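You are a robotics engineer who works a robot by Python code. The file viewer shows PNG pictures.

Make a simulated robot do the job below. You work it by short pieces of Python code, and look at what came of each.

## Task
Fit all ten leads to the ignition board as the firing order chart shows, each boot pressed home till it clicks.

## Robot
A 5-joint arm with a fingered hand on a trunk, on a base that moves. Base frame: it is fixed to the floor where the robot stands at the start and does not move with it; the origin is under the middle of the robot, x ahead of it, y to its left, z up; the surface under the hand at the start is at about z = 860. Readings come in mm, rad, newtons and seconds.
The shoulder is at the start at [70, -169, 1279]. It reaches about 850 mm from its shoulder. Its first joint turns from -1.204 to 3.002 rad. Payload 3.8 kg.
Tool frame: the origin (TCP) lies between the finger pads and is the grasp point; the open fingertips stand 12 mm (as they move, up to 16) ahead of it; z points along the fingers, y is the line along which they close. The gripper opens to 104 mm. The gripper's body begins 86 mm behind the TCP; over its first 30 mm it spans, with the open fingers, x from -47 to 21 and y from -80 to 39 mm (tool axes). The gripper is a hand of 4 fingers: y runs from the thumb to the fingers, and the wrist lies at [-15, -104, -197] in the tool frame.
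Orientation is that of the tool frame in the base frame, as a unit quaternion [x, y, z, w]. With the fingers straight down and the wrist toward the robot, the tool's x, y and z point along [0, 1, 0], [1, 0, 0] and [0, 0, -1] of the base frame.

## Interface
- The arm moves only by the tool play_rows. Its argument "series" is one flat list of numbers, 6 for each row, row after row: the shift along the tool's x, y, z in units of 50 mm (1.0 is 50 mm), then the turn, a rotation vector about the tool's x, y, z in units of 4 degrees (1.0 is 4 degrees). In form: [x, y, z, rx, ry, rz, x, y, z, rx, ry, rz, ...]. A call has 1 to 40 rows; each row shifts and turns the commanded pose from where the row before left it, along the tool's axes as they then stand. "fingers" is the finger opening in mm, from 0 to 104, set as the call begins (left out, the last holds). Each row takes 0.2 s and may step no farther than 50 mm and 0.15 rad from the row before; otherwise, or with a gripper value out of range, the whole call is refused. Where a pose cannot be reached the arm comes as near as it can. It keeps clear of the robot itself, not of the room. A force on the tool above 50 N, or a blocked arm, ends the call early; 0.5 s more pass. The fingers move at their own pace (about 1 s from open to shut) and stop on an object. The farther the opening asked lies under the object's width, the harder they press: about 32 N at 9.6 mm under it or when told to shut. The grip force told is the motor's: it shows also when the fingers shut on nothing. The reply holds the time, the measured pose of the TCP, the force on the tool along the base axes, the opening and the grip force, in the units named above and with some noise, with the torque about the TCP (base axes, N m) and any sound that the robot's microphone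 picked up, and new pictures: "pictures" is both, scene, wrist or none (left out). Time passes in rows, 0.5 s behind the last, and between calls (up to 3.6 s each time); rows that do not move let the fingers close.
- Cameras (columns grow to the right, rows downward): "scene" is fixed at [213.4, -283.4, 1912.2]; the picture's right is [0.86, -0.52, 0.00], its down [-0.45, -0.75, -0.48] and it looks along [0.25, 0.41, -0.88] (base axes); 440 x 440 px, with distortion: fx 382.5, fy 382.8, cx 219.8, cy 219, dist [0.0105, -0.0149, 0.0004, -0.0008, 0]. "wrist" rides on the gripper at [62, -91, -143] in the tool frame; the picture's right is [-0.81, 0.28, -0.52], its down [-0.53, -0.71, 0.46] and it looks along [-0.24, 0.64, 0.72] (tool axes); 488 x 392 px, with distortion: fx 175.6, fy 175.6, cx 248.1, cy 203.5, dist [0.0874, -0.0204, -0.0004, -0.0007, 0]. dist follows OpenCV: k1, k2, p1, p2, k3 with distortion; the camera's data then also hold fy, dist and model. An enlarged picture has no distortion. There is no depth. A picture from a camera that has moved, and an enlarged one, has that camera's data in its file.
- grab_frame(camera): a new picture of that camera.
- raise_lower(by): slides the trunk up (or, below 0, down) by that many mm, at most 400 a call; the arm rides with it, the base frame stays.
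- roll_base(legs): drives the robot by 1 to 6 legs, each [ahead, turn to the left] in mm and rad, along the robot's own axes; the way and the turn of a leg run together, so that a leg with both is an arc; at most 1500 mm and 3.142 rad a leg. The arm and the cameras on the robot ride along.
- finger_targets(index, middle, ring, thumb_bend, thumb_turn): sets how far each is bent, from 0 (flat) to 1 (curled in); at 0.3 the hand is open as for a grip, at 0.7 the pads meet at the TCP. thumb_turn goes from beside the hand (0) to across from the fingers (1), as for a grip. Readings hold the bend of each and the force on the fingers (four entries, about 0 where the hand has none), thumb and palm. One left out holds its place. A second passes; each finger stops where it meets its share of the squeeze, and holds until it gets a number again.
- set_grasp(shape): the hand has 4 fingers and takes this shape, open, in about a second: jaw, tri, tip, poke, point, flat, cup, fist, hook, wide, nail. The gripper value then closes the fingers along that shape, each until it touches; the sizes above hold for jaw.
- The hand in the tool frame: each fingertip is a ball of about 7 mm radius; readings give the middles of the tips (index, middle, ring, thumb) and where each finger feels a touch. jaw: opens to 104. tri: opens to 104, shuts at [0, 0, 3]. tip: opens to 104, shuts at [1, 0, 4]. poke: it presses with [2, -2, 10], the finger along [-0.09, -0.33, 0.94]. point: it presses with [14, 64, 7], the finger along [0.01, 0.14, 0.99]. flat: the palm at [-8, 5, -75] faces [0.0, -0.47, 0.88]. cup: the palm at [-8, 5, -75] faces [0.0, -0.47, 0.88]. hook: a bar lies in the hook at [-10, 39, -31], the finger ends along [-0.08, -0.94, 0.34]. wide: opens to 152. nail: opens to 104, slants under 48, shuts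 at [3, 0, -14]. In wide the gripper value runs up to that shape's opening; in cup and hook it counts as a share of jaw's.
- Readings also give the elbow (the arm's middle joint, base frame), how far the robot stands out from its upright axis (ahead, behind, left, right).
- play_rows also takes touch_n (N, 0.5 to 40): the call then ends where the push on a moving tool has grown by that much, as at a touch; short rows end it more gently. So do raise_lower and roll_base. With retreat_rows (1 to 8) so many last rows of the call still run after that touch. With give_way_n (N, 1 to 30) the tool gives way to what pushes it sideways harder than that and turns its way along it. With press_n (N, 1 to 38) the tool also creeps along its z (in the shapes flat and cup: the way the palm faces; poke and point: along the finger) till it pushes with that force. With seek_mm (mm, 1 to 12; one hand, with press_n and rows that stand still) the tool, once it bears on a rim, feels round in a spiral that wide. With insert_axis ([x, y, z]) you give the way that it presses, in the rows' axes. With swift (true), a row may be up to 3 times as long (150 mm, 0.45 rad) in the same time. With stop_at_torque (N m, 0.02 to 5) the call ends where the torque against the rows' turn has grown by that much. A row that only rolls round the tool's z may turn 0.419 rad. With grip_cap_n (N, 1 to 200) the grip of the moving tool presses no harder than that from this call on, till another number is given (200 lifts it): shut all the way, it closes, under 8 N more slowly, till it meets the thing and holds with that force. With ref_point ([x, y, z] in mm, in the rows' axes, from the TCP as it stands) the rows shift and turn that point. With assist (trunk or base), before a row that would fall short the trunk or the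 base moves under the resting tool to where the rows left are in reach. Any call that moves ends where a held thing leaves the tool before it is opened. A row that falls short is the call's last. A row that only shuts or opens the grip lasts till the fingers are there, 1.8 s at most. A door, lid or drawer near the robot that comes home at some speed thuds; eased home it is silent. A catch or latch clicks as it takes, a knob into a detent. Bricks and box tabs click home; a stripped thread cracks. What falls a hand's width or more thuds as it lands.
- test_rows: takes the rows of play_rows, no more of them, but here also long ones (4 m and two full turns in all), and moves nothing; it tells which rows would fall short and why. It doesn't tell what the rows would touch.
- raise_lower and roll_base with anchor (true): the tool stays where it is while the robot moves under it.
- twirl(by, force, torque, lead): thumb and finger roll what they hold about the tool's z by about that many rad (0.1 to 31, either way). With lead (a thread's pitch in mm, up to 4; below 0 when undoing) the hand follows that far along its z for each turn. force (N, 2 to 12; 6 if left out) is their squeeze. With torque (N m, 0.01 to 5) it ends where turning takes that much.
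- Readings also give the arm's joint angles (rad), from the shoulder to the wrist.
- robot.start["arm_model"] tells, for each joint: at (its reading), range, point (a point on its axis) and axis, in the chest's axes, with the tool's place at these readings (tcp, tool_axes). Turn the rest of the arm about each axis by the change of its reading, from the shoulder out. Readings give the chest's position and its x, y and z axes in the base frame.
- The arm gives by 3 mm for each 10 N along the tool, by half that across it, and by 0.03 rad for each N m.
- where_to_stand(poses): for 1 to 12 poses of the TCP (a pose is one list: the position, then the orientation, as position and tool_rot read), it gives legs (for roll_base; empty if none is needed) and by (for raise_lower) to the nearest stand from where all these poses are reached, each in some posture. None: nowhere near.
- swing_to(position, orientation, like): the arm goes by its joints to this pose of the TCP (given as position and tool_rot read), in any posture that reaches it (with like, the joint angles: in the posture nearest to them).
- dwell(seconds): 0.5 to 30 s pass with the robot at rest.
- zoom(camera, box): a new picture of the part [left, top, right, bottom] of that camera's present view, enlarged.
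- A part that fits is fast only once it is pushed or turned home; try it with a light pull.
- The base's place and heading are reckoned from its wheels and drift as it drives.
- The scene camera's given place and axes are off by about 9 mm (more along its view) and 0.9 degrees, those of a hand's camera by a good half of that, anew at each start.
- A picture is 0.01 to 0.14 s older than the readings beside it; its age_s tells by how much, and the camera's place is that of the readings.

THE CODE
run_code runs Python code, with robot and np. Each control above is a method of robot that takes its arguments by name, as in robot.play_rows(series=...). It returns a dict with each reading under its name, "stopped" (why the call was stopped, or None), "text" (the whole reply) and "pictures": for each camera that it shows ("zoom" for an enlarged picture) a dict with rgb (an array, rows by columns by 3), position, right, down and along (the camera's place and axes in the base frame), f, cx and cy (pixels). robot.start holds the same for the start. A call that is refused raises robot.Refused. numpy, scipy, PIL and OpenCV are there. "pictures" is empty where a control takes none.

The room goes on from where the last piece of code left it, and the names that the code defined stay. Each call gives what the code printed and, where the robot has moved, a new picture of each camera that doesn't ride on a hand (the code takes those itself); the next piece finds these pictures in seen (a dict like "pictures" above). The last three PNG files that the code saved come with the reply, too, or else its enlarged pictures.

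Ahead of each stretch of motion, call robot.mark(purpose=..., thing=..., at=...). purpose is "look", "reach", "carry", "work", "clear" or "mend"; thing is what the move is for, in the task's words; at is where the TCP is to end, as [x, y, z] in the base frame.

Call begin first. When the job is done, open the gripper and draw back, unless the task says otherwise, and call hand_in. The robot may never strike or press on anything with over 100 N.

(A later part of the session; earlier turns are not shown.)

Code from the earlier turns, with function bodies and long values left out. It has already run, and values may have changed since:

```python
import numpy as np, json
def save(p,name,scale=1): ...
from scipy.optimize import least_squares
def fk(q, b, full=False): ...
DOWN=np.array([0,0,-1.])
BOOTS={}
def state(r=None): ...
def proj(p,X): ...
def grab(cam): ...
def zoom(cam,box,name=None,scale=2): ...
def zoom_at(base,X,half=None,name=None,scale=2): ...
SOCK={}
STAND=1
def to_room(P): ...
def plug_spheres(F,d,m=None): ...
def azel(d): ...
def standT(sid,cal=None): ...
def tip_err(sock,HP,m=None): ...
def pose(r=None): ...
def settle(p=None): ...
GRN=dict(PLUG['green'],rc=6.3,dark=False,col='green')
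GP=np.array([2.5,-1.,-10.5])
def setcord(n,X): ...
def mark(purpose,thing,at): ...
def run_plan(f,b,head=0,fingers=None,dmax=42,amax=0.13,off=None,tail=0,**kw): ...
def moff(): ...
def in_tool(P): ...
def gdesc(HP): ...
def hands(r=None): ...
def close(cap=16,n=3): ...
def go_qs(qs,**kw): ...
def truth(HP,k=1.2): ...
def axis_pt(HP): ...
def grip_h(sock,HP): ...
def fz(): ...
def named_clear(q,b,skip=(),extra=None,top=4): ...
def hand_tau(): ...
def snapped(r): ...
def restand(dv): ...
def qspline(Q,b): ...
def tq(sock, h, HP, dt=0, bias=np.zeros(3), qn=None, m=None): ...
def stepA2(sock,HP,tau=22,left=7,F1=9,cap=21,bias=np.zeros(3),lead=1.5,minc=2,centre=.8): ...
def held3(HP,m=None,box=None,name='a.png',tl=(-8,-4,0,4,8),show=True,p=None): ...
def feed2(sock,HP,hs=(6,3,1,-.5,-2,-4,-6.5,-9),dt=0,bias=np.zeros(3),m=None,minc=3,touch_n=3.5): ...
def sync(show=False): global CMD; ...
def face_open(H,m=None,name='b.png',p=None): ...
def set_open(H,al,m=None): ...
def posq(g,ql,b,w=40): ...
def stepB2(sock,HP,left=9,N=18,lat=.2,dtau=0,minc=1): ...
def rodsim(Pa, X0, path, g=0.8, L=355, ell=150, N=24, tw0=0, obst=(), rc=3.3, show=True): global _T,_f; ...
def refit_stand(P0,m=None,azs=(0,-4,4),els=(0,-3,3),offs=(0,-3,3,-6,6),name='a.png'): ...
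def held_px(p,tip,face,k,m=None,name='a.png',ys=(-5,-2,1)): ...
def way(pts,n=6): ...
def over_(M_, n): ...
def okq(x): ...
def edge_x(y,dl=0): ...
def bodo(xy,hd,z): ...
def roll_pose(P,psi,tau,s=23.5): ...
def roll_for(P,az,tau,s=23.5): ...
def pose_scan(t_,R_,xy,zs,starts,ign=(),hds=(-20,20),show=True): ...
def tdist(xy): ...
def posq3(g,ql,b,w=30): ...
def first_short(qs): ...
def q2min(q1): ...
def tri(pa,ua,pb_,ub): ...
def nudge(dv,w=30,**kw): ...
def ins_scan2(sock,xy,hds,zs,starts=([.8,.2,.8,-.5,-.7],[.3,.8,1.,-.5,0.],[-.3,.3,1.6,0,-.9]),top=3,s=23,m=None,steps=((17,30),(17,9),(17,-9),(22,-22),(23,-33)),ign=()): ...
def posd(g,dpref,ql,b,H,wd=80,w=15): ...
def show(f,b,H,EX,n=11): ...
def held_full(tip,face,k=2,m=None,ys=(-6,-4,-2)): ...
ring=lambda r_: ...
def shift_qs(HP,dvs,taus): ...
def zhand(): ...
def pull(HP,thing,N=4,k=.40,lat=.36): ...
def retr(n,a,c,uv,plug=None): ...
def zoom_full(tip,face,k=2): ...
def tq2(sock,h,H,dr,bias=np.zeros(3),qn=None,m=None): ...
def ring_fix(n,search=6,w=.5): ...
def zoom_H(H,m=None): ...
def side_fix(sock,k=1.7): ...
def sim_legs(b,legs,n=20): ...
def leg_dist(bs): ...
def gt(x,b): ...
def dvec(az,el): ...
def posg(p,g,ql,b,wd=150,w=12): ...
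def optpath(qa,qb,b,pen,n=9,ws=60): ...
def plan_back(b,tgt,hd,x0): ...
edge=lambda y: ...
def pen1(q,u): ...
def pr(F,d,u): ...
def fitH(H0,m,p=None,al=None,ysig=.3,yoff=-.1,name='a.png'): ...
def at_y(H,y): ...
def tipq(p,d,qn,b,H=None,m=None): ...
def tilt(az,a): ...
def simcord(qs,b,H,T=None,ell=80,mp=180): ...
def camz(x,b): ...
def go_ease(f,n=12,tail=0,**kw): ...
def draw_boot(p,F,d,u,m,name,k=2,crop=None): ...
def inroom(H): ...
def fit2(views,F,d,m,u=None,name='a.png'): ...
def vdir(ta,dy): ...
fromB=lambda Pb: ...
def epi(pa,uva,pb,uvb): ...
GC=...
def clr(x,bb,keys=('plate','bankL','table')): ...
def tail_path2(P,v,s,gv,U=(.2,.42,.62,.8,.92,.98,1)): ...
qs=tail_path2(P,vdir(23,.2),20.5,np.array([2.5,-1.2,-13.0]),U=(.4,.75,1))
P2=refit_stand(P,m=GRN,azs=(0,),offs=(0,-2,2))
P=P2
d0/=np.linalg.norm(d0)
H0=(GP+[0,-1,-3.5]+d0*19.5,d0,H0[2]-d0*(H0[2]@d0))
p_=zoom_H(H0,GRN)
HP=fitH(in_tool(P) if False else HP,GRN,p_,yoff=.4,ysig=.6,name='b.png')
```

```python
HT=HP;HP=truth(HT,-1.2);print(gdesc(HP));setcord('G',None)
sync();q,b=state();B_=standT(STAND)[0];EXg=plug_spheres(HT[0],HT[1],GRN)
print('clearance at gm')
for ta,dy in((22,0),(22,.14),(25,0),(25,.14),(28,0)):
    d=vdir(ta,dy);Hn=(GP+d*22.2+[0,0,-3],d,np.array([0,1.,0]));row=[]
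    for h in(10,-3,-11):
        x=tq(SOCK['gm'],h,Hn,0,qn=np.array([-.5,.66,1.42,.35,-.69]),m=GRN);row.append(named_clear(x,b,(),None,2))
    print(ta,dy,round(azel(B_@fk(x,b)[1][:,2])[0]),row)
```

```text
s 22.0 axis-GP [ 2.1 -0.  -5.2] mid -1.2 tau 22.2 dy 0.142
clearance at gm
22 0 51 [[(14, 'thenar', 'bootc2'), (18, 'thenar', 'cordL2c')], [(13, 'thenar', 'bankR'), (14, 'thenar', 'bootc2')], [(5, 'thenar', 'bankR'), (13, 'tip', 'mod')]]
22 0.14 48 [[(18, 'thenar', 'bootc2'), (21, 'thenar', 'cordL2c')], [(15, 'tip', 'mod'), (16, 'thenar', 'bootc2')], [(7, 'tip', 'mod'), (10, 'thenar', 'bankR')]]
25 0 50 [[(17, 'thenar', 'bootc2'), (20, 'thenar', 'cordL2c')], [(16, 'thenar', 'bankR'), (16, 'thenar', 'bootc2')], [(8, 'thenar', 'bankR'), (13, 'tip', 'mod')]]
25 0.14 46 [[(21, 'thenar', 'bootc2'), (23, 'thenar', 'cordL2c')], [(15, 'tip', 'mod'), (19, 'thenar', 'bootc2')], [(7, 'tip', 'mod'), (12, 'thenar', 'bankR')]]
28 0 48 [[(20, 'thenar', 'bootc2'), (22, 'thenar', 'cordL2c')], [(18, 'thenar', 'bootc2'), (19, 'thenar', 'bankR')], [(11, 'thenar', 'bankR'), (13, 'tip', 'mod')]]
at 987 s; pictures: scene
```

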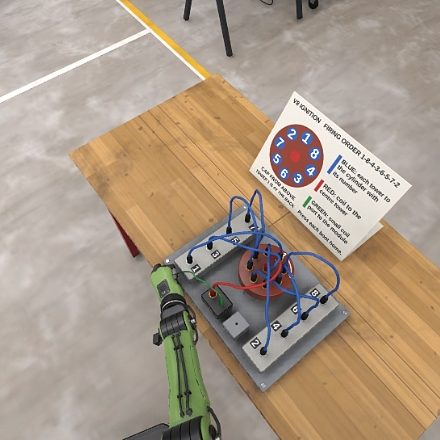

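```python
t_,R_=fk(q,b);g0=to_room(t_+R_@GP);z0=B_@R_[:,2];print(g0,z0)
qL,_,e=tipq(SOCK['gm']+[-14,0,42],tilt(150,4),np.array([-.5,.66,1.6,.2,-.69]),b,HT);print('look',qL,e,camz(qL,b))
q1=posq(g0+[-7,-5,22],q+(qL-q)*.06,b)
q2=posd((266,80,950),dvec(160,-58),q+(qL-q)*.3,b,HT,wd=40,w=25)
q3=posd((272,-10,990),dvec(180,-75),q+(qL-q)*.6,b,HT,wd=40,w=25)
q4=posd((308,-75,1003),dvec(200,-86),q+(qL-q)*.87,b,HT,wd=40,w=25)
fM=qspline([q,q1,q2,q3,q4,qL],b);show(fM,b,HT,EXg,15)
print([okq(fM(s)) for s in np.linspace(0,1,15)])
path=[]
for s_ in np.linspace(0,1,25):
    t_,R_=fk(fM(s_),b);path.append((to_room(t_+R_@(HT[0]-40*HT[1])),B_@R_@HT[1],B_@R_@HT[2]))
qE=tq(SOCK['gm'],-10,HT,0,qn=qL,m=GRN)
for s_ in np.linspace(0,1,6)[1:]:
    t_,R_=fk(qL+(qE-qL)*s_,b);path.append((to_room(t_+R_@(HT[0]-40*HT[1])),B_@R_@HT[1],B_@R_@HT[2]))
print('cord len',np.linalg.norm(np.diff(GC,axis=0),axis=1).sum())
out=rodsim(GC[-1],GC[::-1],path,L=225,ell=85,N=20,obst=('Rc',),rc=2.2)
```

```text
[279.75 119.63 880.99] [ 0.47  0.39 -0.79]
look [-0.69  0.91  1.64  0.3  -0.77] 1.1464419815116893e-06 [ 368.21 -254.29 1015.96]
0.00 [280. 120. 881.] [ 0.1   0.22  1.04 -0.02 -0.34] z 40 d [155. -45.] [(2, 'tip', 'plate'), (4, 'plug', 'table')]
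0.07 [274. 116. 900.] [ 0.04  0.23  1.13  0.03 -0.36] z 44 d [153. -45.] [(13, 'tip', 'plate'), (22, 'tip', 'table')]
0.14 [270. 108. 918.] [-0.01  0.24  1.22  0.05 -0.4 ] z 45 d [151. -47.] [(28, 'tip', 'plate'), (34, 'tip', 'bankL')]
0.21 [268.  96. 934.] [-0.07  0.26  1.32  0.05 -0.47] z 45 d [150. -51.] [(35, 'tip', 'bankL'), (42, 'tip', 'plate')]
0.29 [267.  81. 948.] [-0.14  0.28  1.41  0.05 -0.54] z 45 d [149. -55.] [(43, 'tip', 'bankL'), (48, 'tip', 'coil')]
0.36 [265.  64. 960.] [-0.2   0.3   1.49  0.04 -0.59] z 45 d [148. -59.] [(45, 'tip', 'coil'), (54, 'tip', 'bankL')]
0.43 [265.  45. 970.] [-0.27  0.34  1.56  0.05 -0.63] z 46 d [147. -62.] [(49, 'tip', 'coil'), (58, 'tip', 'bootcoil')]
0.50 [266.  24. 978.] [-0.34  0.38  1.63  0.06 -0.66] z 47 d [147. -65.] [(56, 'tip', 'bootcoil'), (56, 'tip', 'coil')]
0.57 [270.   2. 986.] [-0.41  0.44  1.68  0.08 -0.68] z 48 d [147. -69.] [(55, 'tip', 'bootgc'), (59, 'tip', 'bootcoil')]
0.64 [276. -20. 993.] [-0.48  0.52  1.72  0.12 -0.69] z 50 d [147. -72.] [(53, 'tip', 'bootgc'), (62, 'tip', 'cordRc')]
0.71 [284. -42. 999.] [-0.56  0.62  1.74  0.17 -0.7 ] z 53 d [148. -76.] [(57, 'tip', 'bootgc'), (65, 'tip', 'cordRc')]
0.79 [ 294.  -60. 1002.] [-0.62  0.71  1.74  0.22 -0.71] z 56 d [151. -80.] [(62, 'tip', 'bootgc'), (66, 'plug', 'coil')]
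0.86 [ 308.  -75. 1003.] [-0.66  0.8   1.73  0.26 -0.72] z 58 d [155. -85.] [(57, 'plug', 'mod'), (59, 'plug', 'bootgc')]
0.93 [ 328.  -85. 1000.] [-0.69  0.86  1.69  0.29 -0.75] z 59 d [179. -89.] [(47, 'plug', 'mod'), (52, 'plug', 'bootgc')]
1.00 [354. -92. 996.] [-0.69  0.91  1.64  0.3  -0.77] z 58 d [-30. -86.] [(32, 'thenar', 'cordL2c'), (40, 'thenar', 'bootc2')]
[np.True_, np.True_, np.True_, np.True_, np.True_, np.True_, np.True_, np.True_, np.True_, np.True_, np.True_, np.True_, np.True_, np.True_, np.True_]
cord len 220.57935253647562
  rear [288. 113. 896.] twist 14 top 996 self 75 M 0.003 gap 0 mid [325.  49. 978.]
  rear [280. 107. 919.] twist 12 top 1006 self 78 M 0.002 gap 1 mid [321.  43. 997.]
  rear [275.  97. 939.] twist 11 top 1020 self 80 M 0.001 gap 1 mid [ 320.   33. 1016.]
  rear [272.  82. 958.] twist 13 top 1033 self 81 M 0.001 gap 2 mid [ 319.   21. 1032.]
  rear [270.  63. 973.] twist 20 top 1045 self 79 M 0.001 gap 2 mid [ 321.    7. 1045.]
  rear [268.  42. 985.] twist 32 top 1055 self 78 M 0.001 gap 2 mid [ 325.   -9. 1054.]
  rear [269.  18. 996.] twist 48 top 1063 self 75 M 0.001 gap 2 mid [ 331.  -24. 1061.]
  rear [ 272.   -7. 1004.] twist 68 top 1069 self 73 M 0.001 gap 2 mid [ 340.  -38. 1065.]
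  rear [ 279.  -33. 1012.] twist 89 top 1074 self 72 M 0.000 gap 2 mid [ 350.  -51. 1067.]
  rear [ 288.  -57. 1019.] twist 111 top 1077 self 71 M 0.001 gap 2 mid [ 361.  -59. 1067.]
  rear [ 301.  -75. 1021.] twist 132 top 1079 self 70 M 0.001 gap 2 mid [ 370.  -61. 1066.]
  rear [ 322.  -87. 1018.] twist 156 top 1078 self 68 M 0.001 gap 2 mid [ 382.  -59. 1065.]
  rear [ 350.  -95. 1014.] twist 188 top 1075 self 65 M 0.001 gap 2 mid [ 396.  -54. 1062.]
  rear [361. -96. 995.] twist 219 top 1068 self 64 M 0.001 gap 3 mid [ 389.  -52. 1062.]
  rear [366. -96. 974.] twist 242 top 1060 self 64 M 0.003 gap 3 mid [ 373.  -60. 1060.]
  rear [366. -96. 963.] twist 246 top 1055 self 63 M 0.004 gap 3 mid [ 361.  -66. 1055.]
at 987 s; pictures: none, as the robot has not moved
```

```python
mark('carry','green lead to the module',fk(qL,b)[0]);r=go_ease(fM,22,tail=1);hands()
w=grab('wrist');save(w,'w.png',1.5)
p_=zoom_H(HT,GRN);H1=held3(HT,m=GRN,p=p_,tl=(-5,0,5))
o_=ring_fix('gm',5)
s=grab('scene');ps=zoom('scene',[190,260,280,350],'b.png',2)
```

```text
t992 pos[367.5 -96.5 993.6] q[-0.69  0.92  1.64  0.3  -0.77] b(-118.1 -370.0 77.96 z1469.6) F[-0.2, 0.3, -0.2] gap8.1 ff6.2  
   rows 23 err [ 1.3  0.2 -0.9] [-0.1 -0.1 -0.1]
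  tips [4.4, 10.4, -13.4] [2.5, -14.2, -14.9] ff [5.0, 0.0, 0.0, 0.0, 4.7, 0.1] touch [[4.1, 4.9, -14.4], [1.8, -7.8, -15.0]] M [0.0, -0.04, -0.01]
-5 s 22.5 axis-GP [ 1.5 -0.2 -3.9] mid -1.9 tau 21.0 dy 0.103 tip [34.08  2.13 -2.82] kinds [(3, 8), (11, 26), (0, 10), (3, 7), (16, 17)] rms 0.113 sc -8.9
0 s 22.5 axis-GP [ 1.7 -0.6 -4.7] mid -1.9 tau 19.5 dy 0.094 tip [34.61  1.4  -4.39] kinds [(4, 8), (9, 26), (0, 10), (3, 7), (16, 18)] rms 0.095 sc -13.2
5 s 22.2 axis-GP [ 1.8 -0.2 -3.9] mid -1.9 tau 24.3 dy 0.142 tip [33.25  3.36 -1.33] kinds [(4, 8), (9, 26), (0, 10), (2, 7), (17, 18)] rms 0.089 sc -14.4
held s 22.5 axis-GP [ 1.6 -0.4 -4.3] mid -1.9 tau 20.3 dy 0.098 tip [34.35  1.76 -3.6 ] n 2
ring gm on plane [-2.23  0.64  0.  ] k 0.9926 by size [-2.27  1.81 -0.71] score 5.6 graze 31
at 992 s; pictures: scene, w.png, a.png, b.png
```

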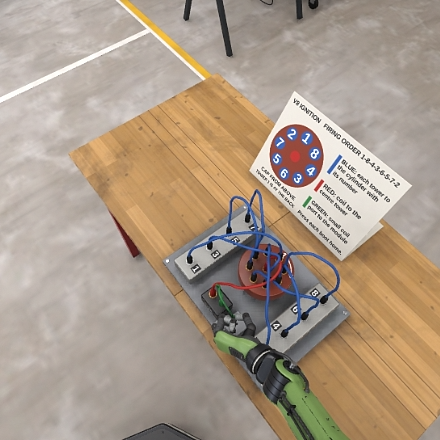

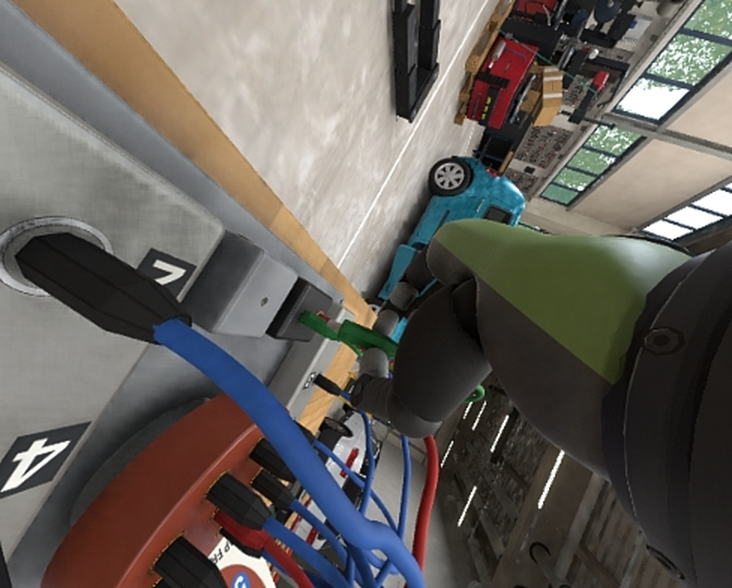

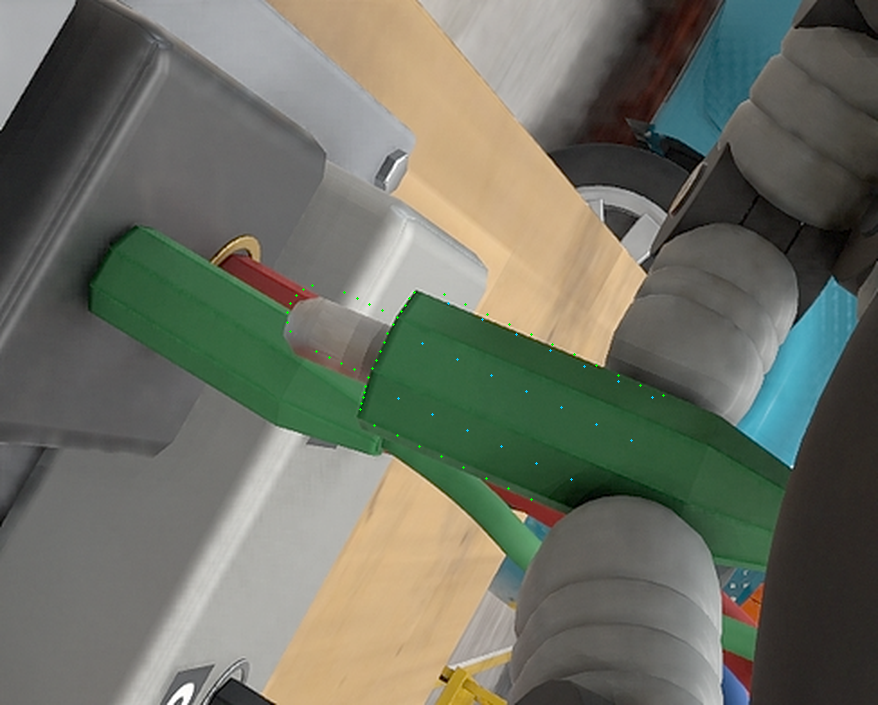

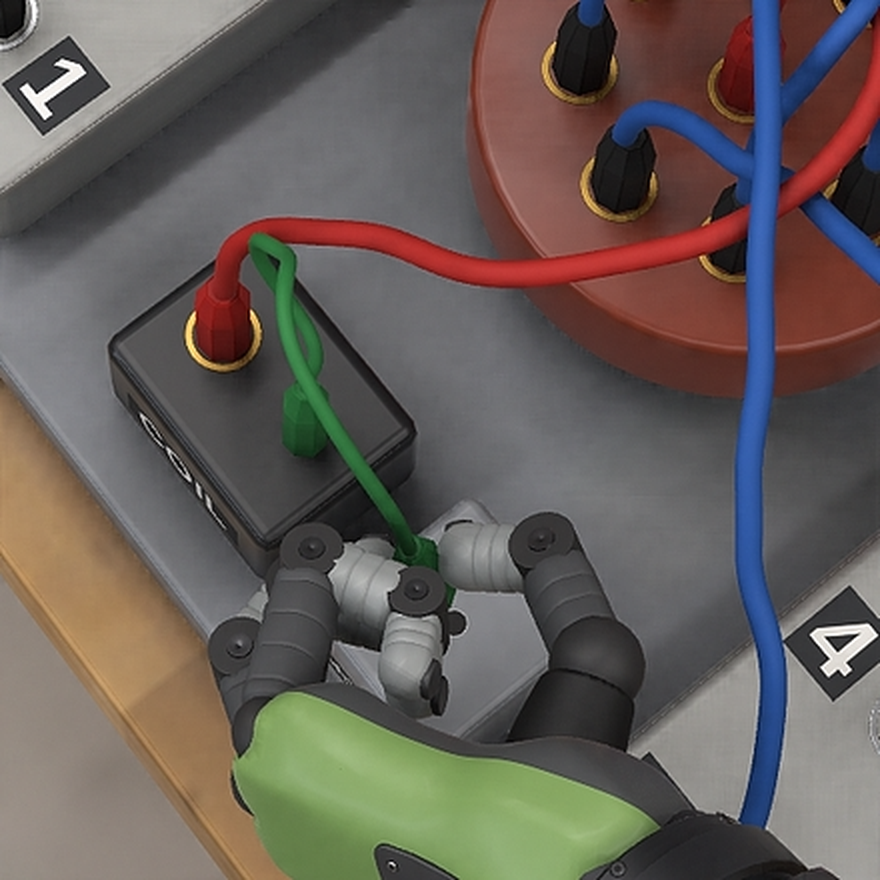

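```python
H1=held_px(p_,(284,328),(386,353),1.8,GRN,ys=(-2,0,2))
al,a0,ds=face_open(H1,GRN,name='c.png')
H2=fitH(H1,GRN,p_,al=al,yoff=.8,ysig=.5,name='b.png')
restand(-(o_[0]*.5+o_[1]*.5-SOCK['gm']));o2=ring_fix('gm',4)
F_,d_,u_=inroom(H2);print(F_-SOCK['gm'],d_);ps=zoom_at(s,F_,14);draw_boot(ps,F_,d_,u_,GRN,'a.png',2);
```

```text
74 s 22.4 axis-GP [ 1.6 -0.  -3.7] mid -1.9 tau 23.3 dy 0.083 fit 68/69 0.05 tip [33.61  1.68 -1.45] dir [-20. -83.]
74 s 22.4 axis-GP [ 1.6 -0.  -3.7] mid -1.9 tau 23.3 dy 0.083 fit 68/69 0.05 tip [33.61  1.68 -1.45] dir [-20. -83.]
72 s 22.4 axis-GP [ 1.5  0.1 -3.5] mid -1.9 tau 23.3 dy 0.082 fit 67/69 0.06 tip [33.6   1.77 -1.32] dir [-21. -83.]
66 s 23.1 axis-GP [ 0.3  2.3 -1. ] mid -1.9 tau 22.5 dy 0.065 fit 67/73 0.11 tip [33.22  3.44  1.11] dir [-26. -82.]
face opens -8.6 (model -11.6) shift 0.35 rms 0.074 n 30
s 22.7 axis-GP [ 1.2  0.4 -3.1] mid -1.9 tau 21.4 dy 0.061 tip [33.96  1.4  -1.78] fit 68/71 0.069
ring gm on plane [ 0.04 -0.57  0.  ] k 0.9950 by size [ 0.02  0.23 -0.48] score 5.5 graze 31
[-9.07 -1.42 53.12] [ 0.12 -0.08 -0.99]
at 992 s; pictures: c.png, b.png, a.png
```

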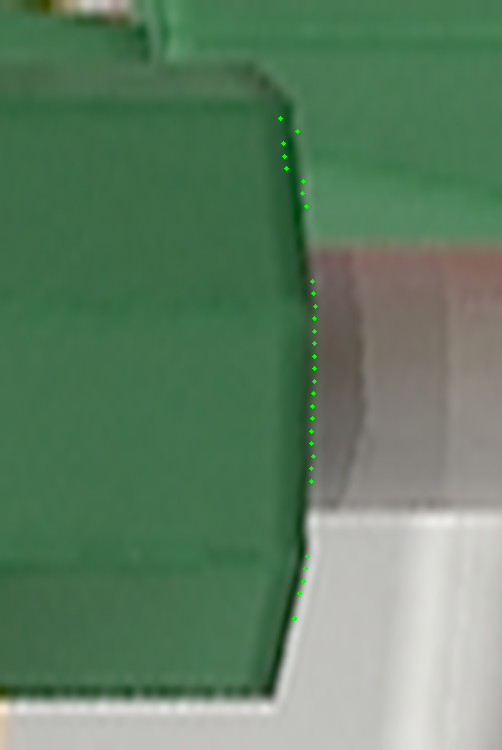

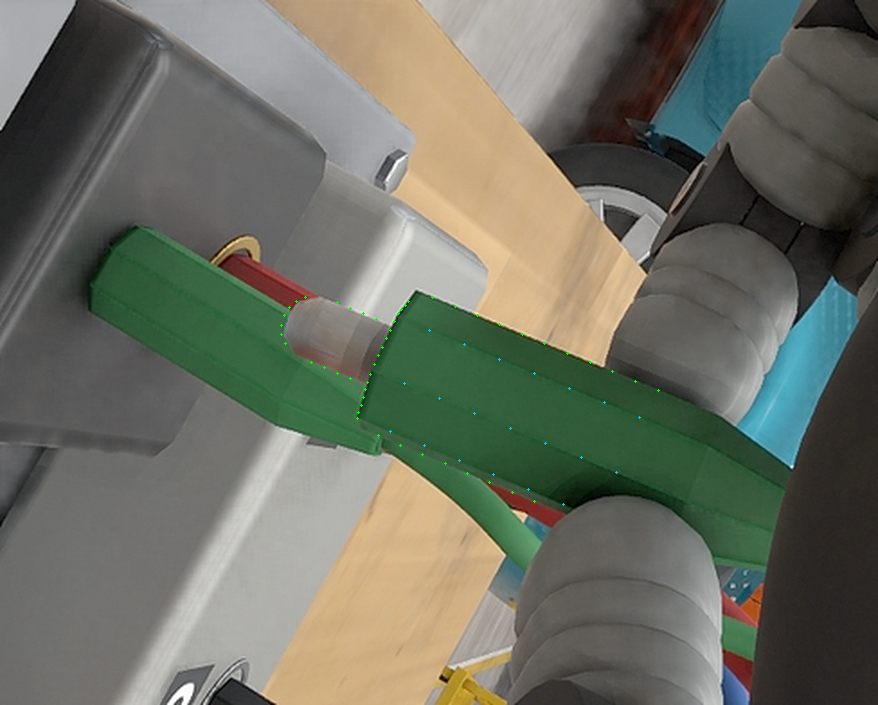

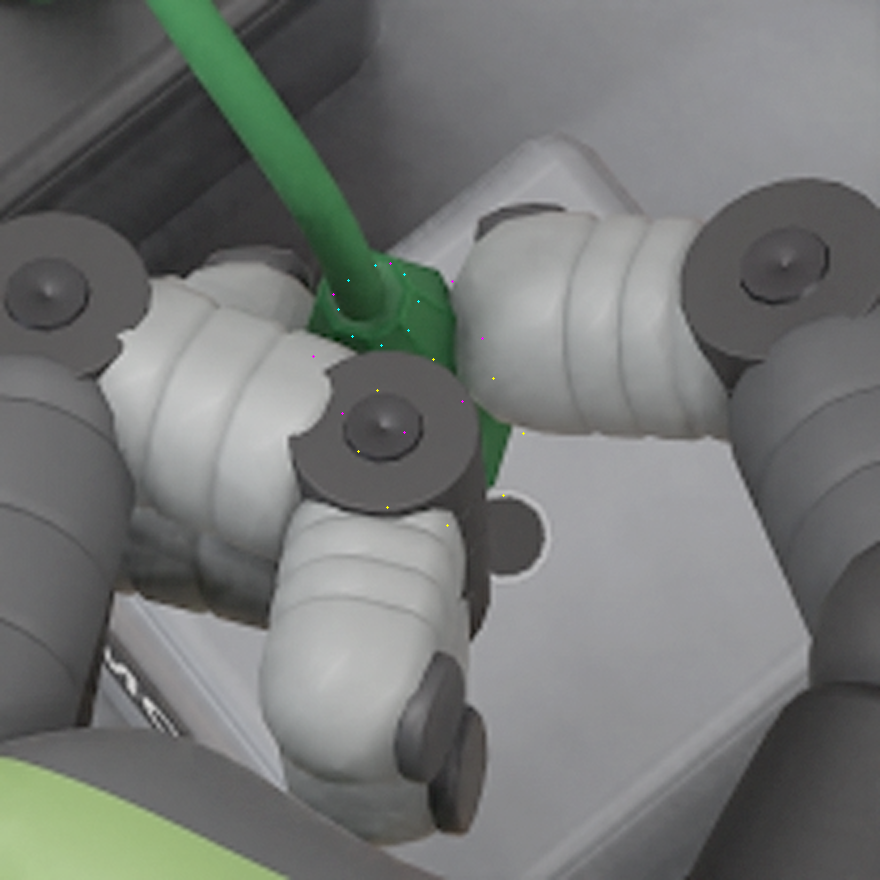

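```python
restand(np.array([-.3,.4]))
dm=(H1[1]+H2[1]);dm/=np.linalg.norm(dm);HT=((H1[0]+H2[0])/2,dm,H1[2]-dm*(H1[2]@dm));HP=truth(HT,-1.2)
sync();q,b=state();EXg=plug_spheres(HT[0],HT[1],GRN)
qB=tq(SOCK['gm'],8.5,HT,1.5,m=GRN);qM=tq(SOCK['gm'],24,HT,1.5,bias=np.array([-2.5,-.5,0]),qn=(q+qB)/2,m=GRN)
fB=qspline([q,qM,qB],b);cl=[named_clear(fB(s),b,(),None,2) for s in np.linspace(0,1,4)];print(cl)
assert min(c[0][0] for c in cl)>8
mark('carry','green lead to the module',fk(qB,b)[0]);r=go_ease(fB,6,tail=1);hands()
p_=zoom_H(HT,GRN);H1=fitH(HT,GRN,p_,yoff=.8,ysig=.5,name='a.png');al,a0,ds=face_open(H1,GRN,name=None)
o_=ring_fix('gm',4);print('tip-socket',tip_err(SOCK['gm'],H1,GRN),tip_err(SOCK['gm'],HT,GRN),inroom(H1)[1])
F_,d_,u_=inroom(H1);ps=zoom_at(s,F_,14);draw_boot(ps,F_,d_,u_,GRN,'b.png',2);print((proj(ps,F_-40*d_)+.5)*2-.5)
```

```text
[[(28, 'thenar', 'cordL2c'), (37, 'thenar', 'bootc2')], [(22, 'thenar', 'cordL2c'), (28, 'thenar', 'bootc2')], [(18, 'thenar', 'cordL2c'), (20, 'thenar', 'bootc2')], [(15, 'thenar', 'bootc2'), (18, 'thenar', 'cordL2c')]]
t995 pos[382.3 -98.7 960.1] q[-0.59  0.77  1.49  0.36 -0.7 ] b(-118.2 -370.0 77.96 z1469.6) F[-0.1, 0.2, -0.4] gap8.1 ff6.4  
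   rows 7 err [-0.4  0.5  0.1] [-0.1  0.1  0.1]
  tips [4.4, 10.4, -13.4] [2.5, -14.2, -14.9] ff [4.9, 0.0, 0.1, 0.1, 4.8, 0.0] touch [[4.7, 5.5, -13.9], [1.8, -8.1, -15.1]] M [0.05, 0.0, -0.01]
s 22.2 axis-GP [ 1.8 -0.2 -3.7] mid -1.9 tau 25.3 dy 0.067 tip [33.25  0.98 -0.54] fit 65/66 0.052
face opens -10.2 (model -12.7) shift 0.30 rms 0.014 n 27
ring gm on plane [ 2.32 -2.9   0.  ] k 0.9755 by size [ 2.53  1.03 -1.29] score 5.3 graze 18
tip-socket [4.09 0.31 7.89] [ 2.93 -0.32  7.79] [ 0.02  0.01 -1.  ]
[[456.98 322.11]]
at 995 s; pictures: scene, a.png, b.png
```

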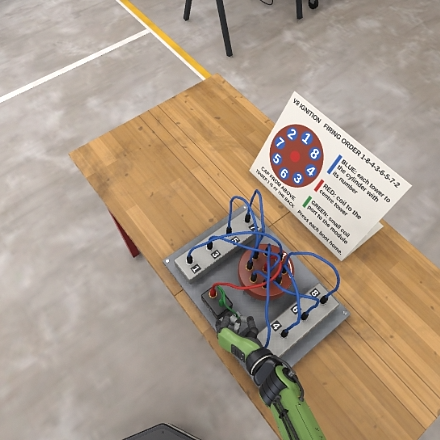

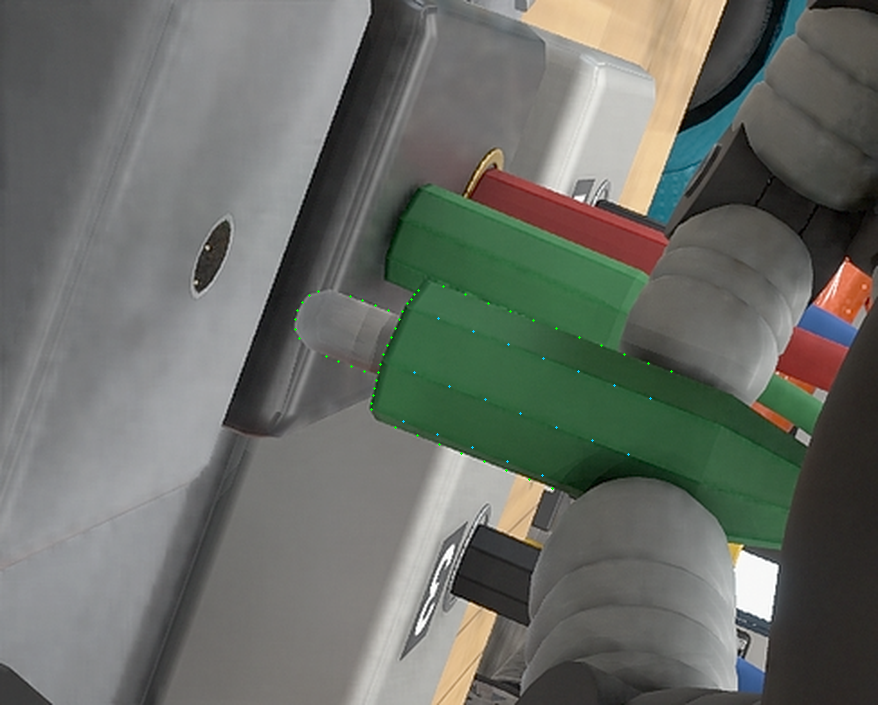

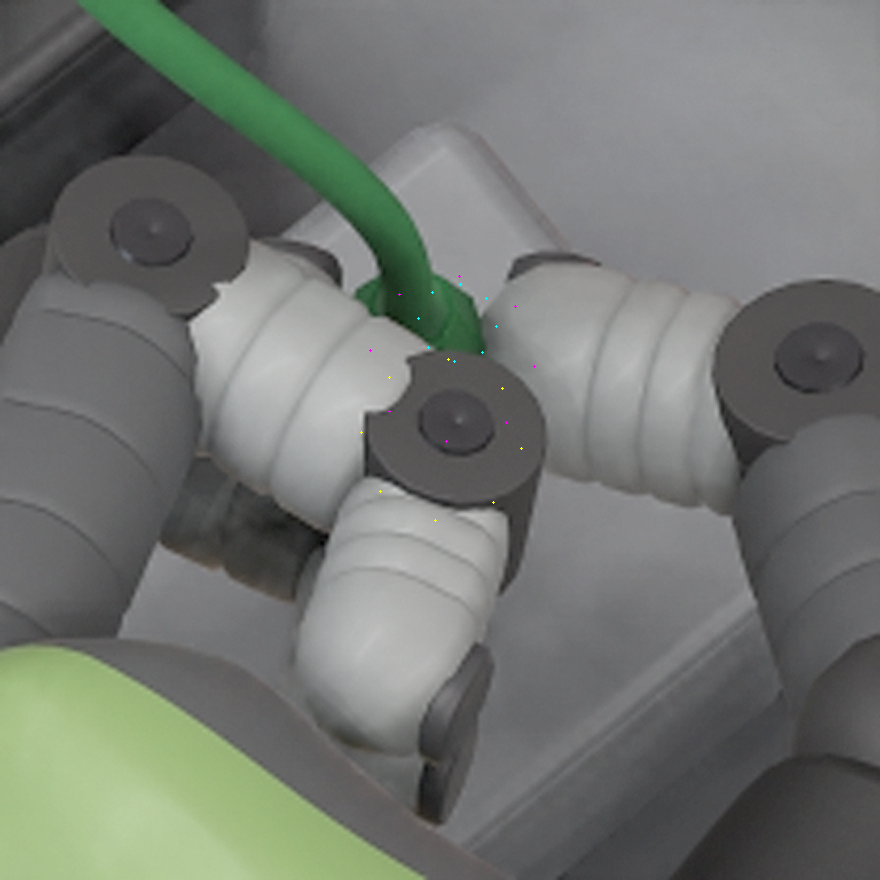

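```python
HT=set_open(H1,(al+a0)/2,GRN);HP=truth(HT,-1.2)
e=tip_err(SOCK['gm'],HT,GRN);restand(np.array([1.6,1.7])-e[:2]);print(tip_err(SOCK['gm'],HT,GRN))
sync();print(tip_err(SOCK['gm'],HT,GRN))
mark('work','green lead into the module',pose()[0]+[-1.6,-1.7,-12])
r=feed2(SOCK['gm'],HP,hs=(5.5,3.5,1.5,0,-1.5,-3,-4.5,-5.5),dt=0,m=GRN,touch_n=3)
print(r['stopped'],fz())
```

```text
s 22.1 axis-GP [ 1.7 -0.2 -3.7] mid -1.9 tau 24.2 dy 0.055 tip [33.35  0.59 -1.14]
[1.6  1.7  8.06]
[1.6  1.7  8.06]
clear (16, 'thenar', 'bankR')
t997 pos[ 380.9 -101.   949.9] q[-0.56  0.73  1.45  0.37 -0.71] b(-119.0 -369.5 77.96 z1467.4) F[0.6, -0.2, 2.2] gap7.7 ff10.6 | STOP: stopped in row 8: the force on the tool changed by as much as was aske 
   rows 8 err [-1.   0.6  3.8] [-0.5 -0.1 -0.2]
  tips [4.4, 10.4, -13.4] [2.6, -13.4, -15.2] ff [8.7, 0.0, 0.0, 0.0, 8.4, 0.0] touch [[4.4, 5.1, -13.7], [3.0, -7.8, -15.3]] M [-0.05, 0.03, -0.02]
tip-socket [-2.08 -0.85 -2.38]
stopped in row 8: the force on the tool changed by as much as was asked; the commanded pose now lies on the row's line, as far along as the tool got [ 0.6 -0.2  2.2]
at 997 s; pictures: scene, a.png
```

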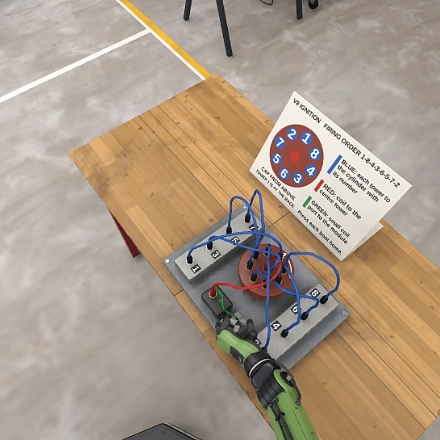

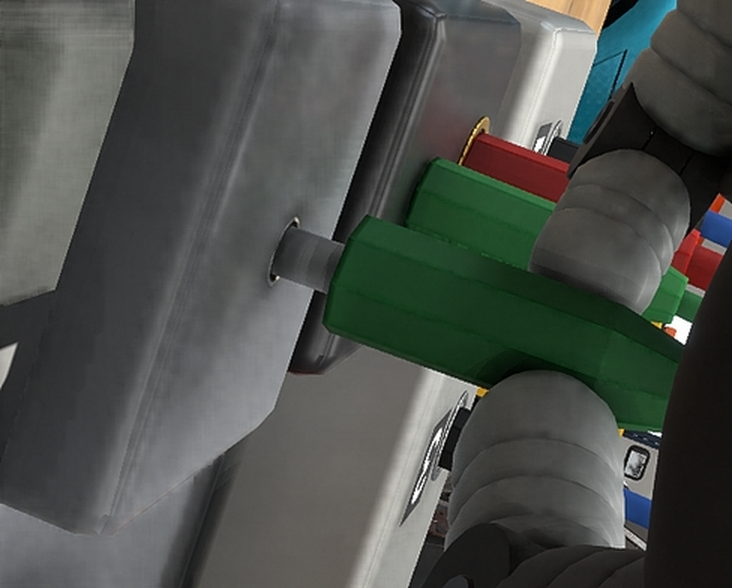

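```python
p_=zoom_H(HT,GRN);H1=fitH(HT,GRN,p_,yoff=.8,ysig=.5,name='a.png');al,a0,ds=face_open(H1,GRN,name=None)
print(tip_err(SOCK['gm'],H1,GRN),inroom(H1)[1],grip_h(SOCK['gm'],truth(H1,-1.2)),hand_tau());print(side_fix(SOCK['gm']))
```

```text
s 22.0 axis-GP [ 1.6  0.2 -3.2] mid -1.5 tau 26.0 dy 0.049 tip [32.73  0.73  0.2 ] fit 58/65 0.050
face opens -12.0 (model -12.7) shift 0.12 rms 0.019 n 27
[-1.27  0.39 -2.36] [ 0.02  0.02 -1.  ] [-2.03 -0.24 29.53] 24.20176117376661
  moment at pin [-0.02  0.04] shift [0.5 0.2]
[0.48 0.18 0.  ]
at 997 s; pictures: a.png
```

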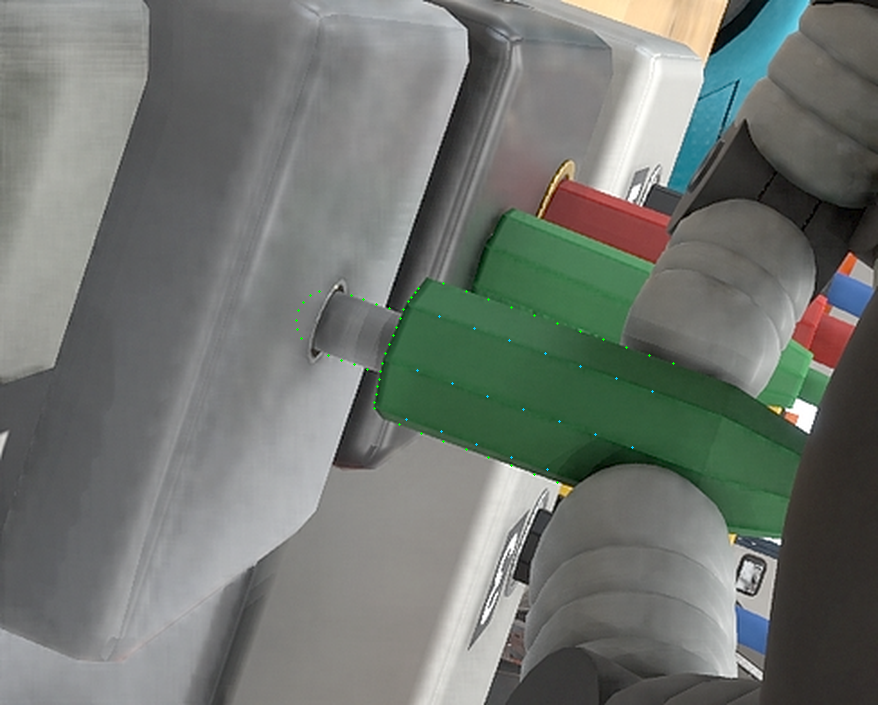

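```python
HT=H1;HP=truth(HT,-1.2)
r=stepA2(SOCK['gm'],HP,tau=25.5,left=5,F1=6,cap=21,bias=np.array([-1.3,.2,0]),centre=1.)
print('snap',snapped(r),fz(),hand_tau())
pw=zoom_at(grab('wrist'),SOCK['gm']+[0,0,12],41,'a.png',1.6)
```

```text
gh [-2.03 -0.24 29.53] clear [(16, 'thenar', 'bankR'), (15, 'thenar', 'bankR'), (15, 'thenar', 'bankR'), (15, 'thenar', 'bankR'), (14, 'thenar', 'bankR'), (13, 'thenar', 'bankR')]
t999 pos[ 381.4 -100.8  946.1] q[-0.56  0.72  1.46  0.34 -0.68] b(-119.4 -370.4 77.95 z1467.5) F[-1.1, 1.4, 7.1] gap7.8 ff21.6  ['mean force: [-1.25, 1.4, 6.37]']
   rows 8 err [-1.4  0.8  0.8] [0.1 0.4 0.3]
  tips [4.4, 10.4, -13.4] [2.3, -11.8, -16.7] ff [21.0, 0.1, 0.0, 0.0, 19.4, 0.0] touch [[3.1, 5.6, -13.9], [1.8, -7.2, -16.6]] M [0.0, 0.11, -0.01]
  grip pt [-1.51  1.59 26.19] s 22.0
  moment at pin [0.03 0.03] shift [ 0.3 -0.4]
snap False [-1.25  1.4   6.37] 25.737579459201058
at 999 s; pictures: scene, a.png
```

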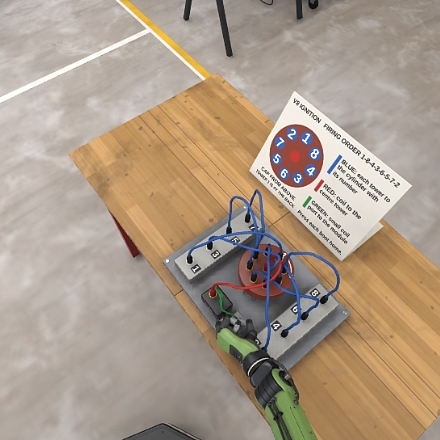

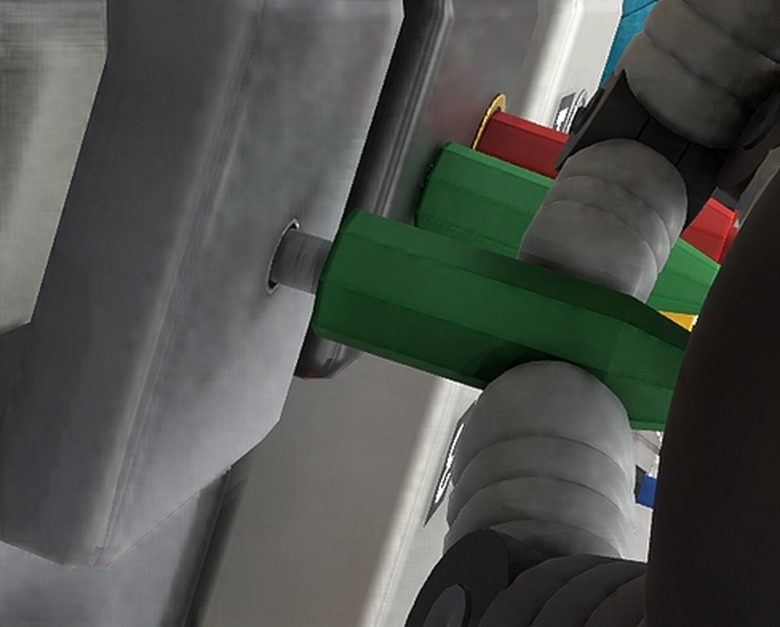

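```python
r=stepB2(SOCK['gm'],HP,left=5.3,N=15,dtau=1)
print('snap',snapped(r),fz(),[l for l in r['text'].split('\n') if 'heard' in l])
pw=zoom_at(grab('wrist'),SOCK['gm']+[0,0,12],41,'a.png',1.8)
```

```text
moment at pin [0.03 0.03] shift [ 0.3 -0.4]
clear (9, 'thenar', 'bankR') tau 25.737579459201058
t1000 pos[ 382.9 -100.8  938. ] q[-0.55  0.7   1.44  0.31 -0.68] b(-120.8 -370.7 77.97 z1466.7) F[-3.7, 3.6, 13.2] gap8.0 ff21.2  ['mean force: [-2.63, 2.61, 13.67]', 'heard: snap']
   rows 7 err [-1.8  2.6  2.3] [-0.3  0.2  0.3]
  tips [4.4, 10.4, -13.4] [1.3, -11.4, -16.4] ff [22.1, 0.0, 0.0, 0.1, 19.1, 0.0] touch [[4.2, 5.4, -15.2], [1.1, -7.2, -17.0]] M [-0.08, 0.22, -0.05]
  grip pt [-1.09  1.59 19.44] s 22.0
  moment at pin [0.02 0.04] shift [ 0.5 -0.2]
snap True [-2.63  2.61 13.67] ['heard: snap']
at 1000 s; pictures: scene, a.png
```

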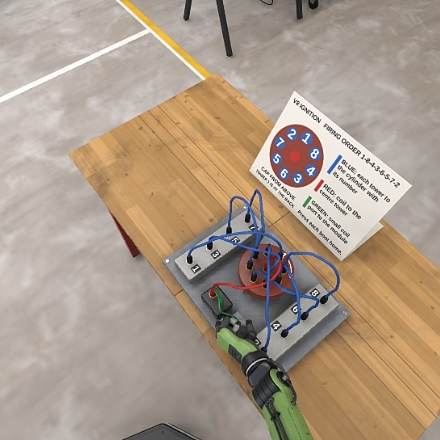

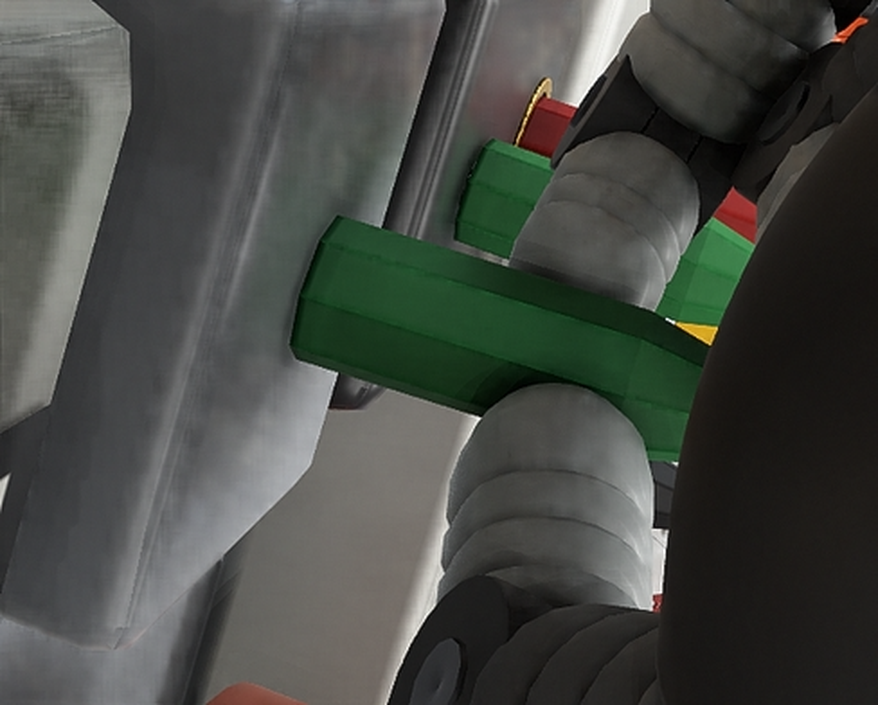

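```python
r=pull(HP,'green boot in the module',N=3,k=.43,lat=.3)
print(fz(),[l for l in r['text'].split('\n') if 'heard' in l]);hands()
pw=zoom_at(grab('wrist'),SOCK['gm']+[0,0,12],41,'a.png',1.8)
s=grab('scene');ps=zoom('scene',[190,260,280,350],'b.png',2)
```

```text
t1002 pos[ 382.6 -100.   940.3] q[-0.56  0.71  1.46  0.31 -0.67] b(-118.4 -369.5 77.95 z1469.1) F[-2.1, 1.3, -2.1] gap7.1 ff21.3  ['mean force: [-1.73, 1.07, -1.24]']
   rows 6 err [ 0.7  0.8 -2.5] [0.1 0.3 0.2]
t1002 pos[382.2 -99.5 940.6] q[-0.56  0.71  1.46  0.31 -0.68] b(-118.3 -369.8 77.95 z1468.4) F[0.1, 0.0, -3.7] gap7.1 ff21.1  ['mean force: [0.0, 0.41, -2.81]']
   rows 4 err [ 1.2  0.6 -3.1] [0.2 0.3 0.3]
moved [ 0.55 -0.41  2.53]
[ 0.    0.41 -2.81] []
  tips [4.4, 10.4, -13.4] [2.8, -12.1, -15.7] ff [19.1, 0.0, 0.1, 0.1, 18.6, 0.1] touch [[4.2, 6.1, -14.2], [3.1, -7.4, -15.8]] M [0.09, -0.02, 0.0]
at 1003 s; pictures: scene, a.png, b.png
```

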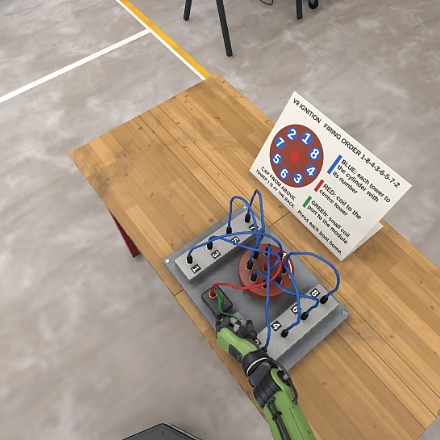

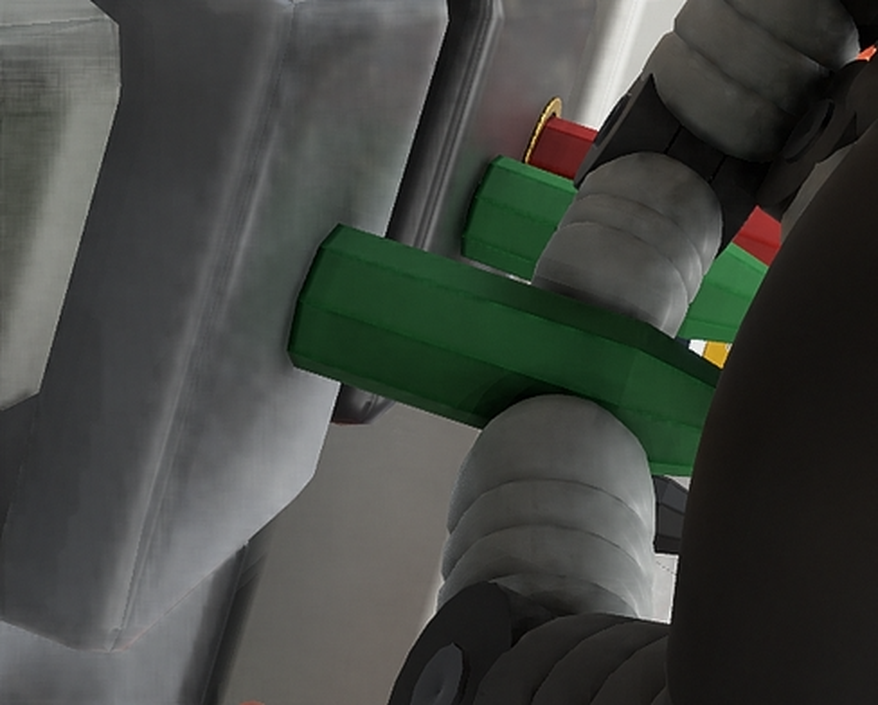

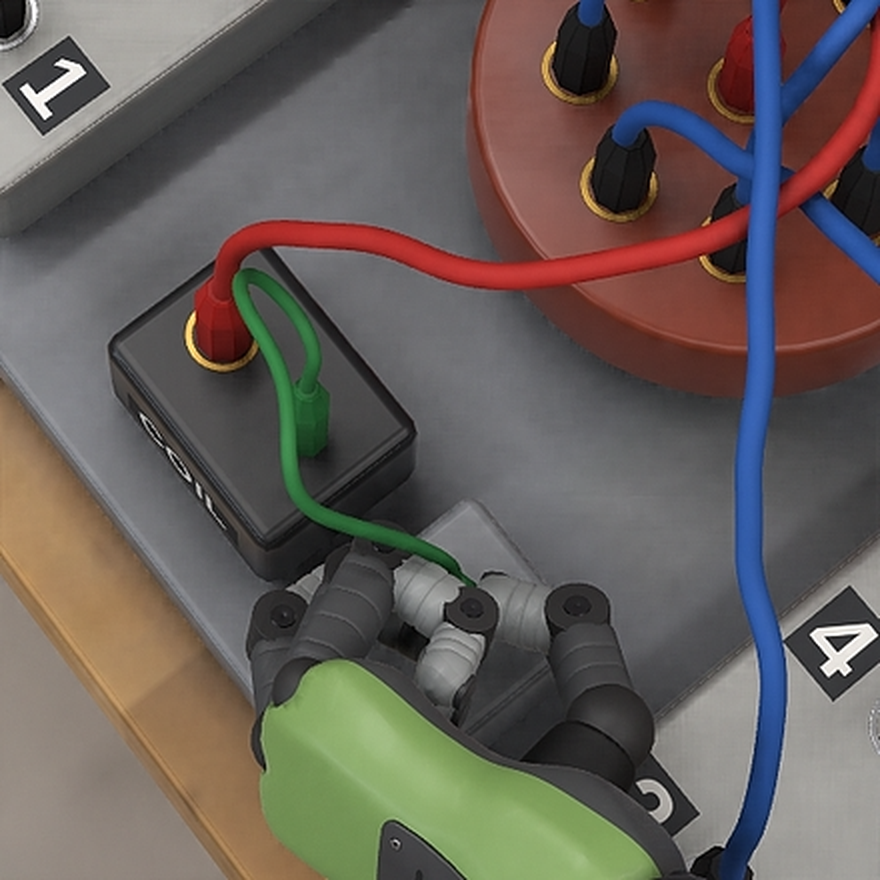

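```python
BOOTS['gm']=SOCK['gm'].copy()
sync();q,b=state();B_=standT(STAND)[0];t_,R_=fk(q,b);g0=to_room(t_+R_@GP);zh=B_@zhand();print(g0,zh)
def samew(g,ql):
    v=R_.T@DOWN
    return least_squares(lambda x:np.r_[to_room(fk(x,b)[0]+fk(x,b)[1]@GP)-np.array(g,float),60*(fk(x,b)[1].T@DOWN-v),25*(x-ql)],ql).x
q1=samew(g0-zh*20+[-2,1,1],q);q2=samew(g0-zh*45+[-12,7,3],q1);q3=samew(g0+[-95,-42,18],q2);q4=samew(g0+[-160,-50,62],q3)
fZ=qspline([q,q1,q2,q3,q4],b)
for s_ in np.linspace(0,1,15):
    x=fZ(s_);tt,RR=fk(x,b);print('%.2f'%s_,to_room(tt+RR@GP).round(0),x,'z',np.round(azel(B_@RR[:,2])),okq(x),named_clear(x,b,(),None,3))
run_plan(fZ,b,off=moff(),dry=True)
```

```text
[368.54 -92.45 943.71] [0.68 0.73 0.  ]
0.00 [369. -92. 944.] [-0.56  0.71  1.46  0.31 -0.68] z [ 47. -27.] True [(-8, 'curl', 'bootgm'), (12, 'thenar', 'bankR'), (12, 'tip', 'mod')]
0.07 [ 359. -102.  944.] [-0.59  0.72  1.48  0.33 -0.68] z [ 49. -27.] True [(5, 'tip', 'bootgm'), (13, 'thenar', 'bankR'), (13, 'tip', 'mod')]
0.14 [ 348. -109.  945.] [-0.62  0.72  1.51  0.34 -0.7 ] z [ 51. -27.] True [(12, 'tip', 'bootgm'), (16, 'thenar', 'bankR'), (17, 'tip', 'mod')]
0.21 [ 335. -115.  946.] [-0.65  0.71  1.53  0.35 -0.72] z [ 52. -27.] True [(19, 'tip', 'mod'), (22, 'tip', 'bankR'), (22, 'tip', 'bootgm')]
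0.29 [ 323. -120.  947.] [-0.67  0.7   1.56  0.35 -0.74] z [ 53. -27.] True [(21, 'tip', 'mod'), (22, 'tip', 'bankR'), (33, 'tip', 'bootgm')]
0.36 [ 310. -124.  949.] [-0.7   0.69  1.59  0.35 -0.75] z [ 54. -27.] True [(26, 'tip', 'bankR'), (28, 'tip', 'mod'), (43, 'thumb', 'bootc2')]
0.43 [ 297. -128.  953.] [-0.72  0.68  1.63  0.35 -0.77] z [ 55. -26.] True [(34, 'tip', 'bankR'), (38, 'tip', 'mod'), (52, 'thumb', 'bootc2')]
0.50 [ 285. -132.  957.] [-0.74  0.68  1.66  0.34 -0.79] z [ 56. -26.] True [(44, 'tip', 'bankR'), (47, 'tip', 'mod'), (62, 'thumb', 'bootc2')]
0.57 [ 274. -135.  962.] [-0.77  0.67  1.7   0.34 -0.8 ] z [ 57. -26.] True [(55, 'tip', 'bankR'), (58, 'tip', 'mod'), (72, 'tip', 'bootc2')]
0.64 [ 262. -137.  968.] [-0.79  0.67  1.74  0.33 -0.82] z [ 58. -26.] True [(67, 'tip', 'bankR'), (69, 'tip', 'mod'), (82, 'tip', 'bootc2')]
0.71 [ 251. -138.  974.] [-0.81  0.67  1.78  0.32 -0.83] z [ 59. -26.] True [(79, 'tip', 'bankR'), (80, 'tip', 'mod'), (93, 'tip', 'bootc2')]
0.79 [ 241. -140.  981.] [-0.84  0.67  1.82  0.31 -0.84] z [ 60. -26.] True [(92, 'tip', 'bankR'), (92, 'tip', 'mod'), (104, 'tip', 'bootc2')]
0.86 [ 230. -141.  989.] [-0.86  0.67  1.86  0.29 -0.86] z [ 61. -25.] True [(104, 'tip', 'bankR'), (104, 'tip', 'mod'), (114, 'tip', 'bootgm')]
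0.93 [ 220. -142.  997.] [-0.88  0.67  1.9   0.28 -0.87] z [ 62. -25.] True [(116, 'tip', 'mod'), (117, 'tip', 'bankR'), (125, 'tip', 'bootgm')]
1.00 [ 209. -143. 1005.] [-0.9   0.67  1.94  0.27 -0.88] z [ 63. -25.] True [(129, 'tip', 'mod'), (130, 'tip', 'bankR'), (136, 'tip', 'bootgm')]
6 every row is in reach
at 1003 s; pictures: scene
```

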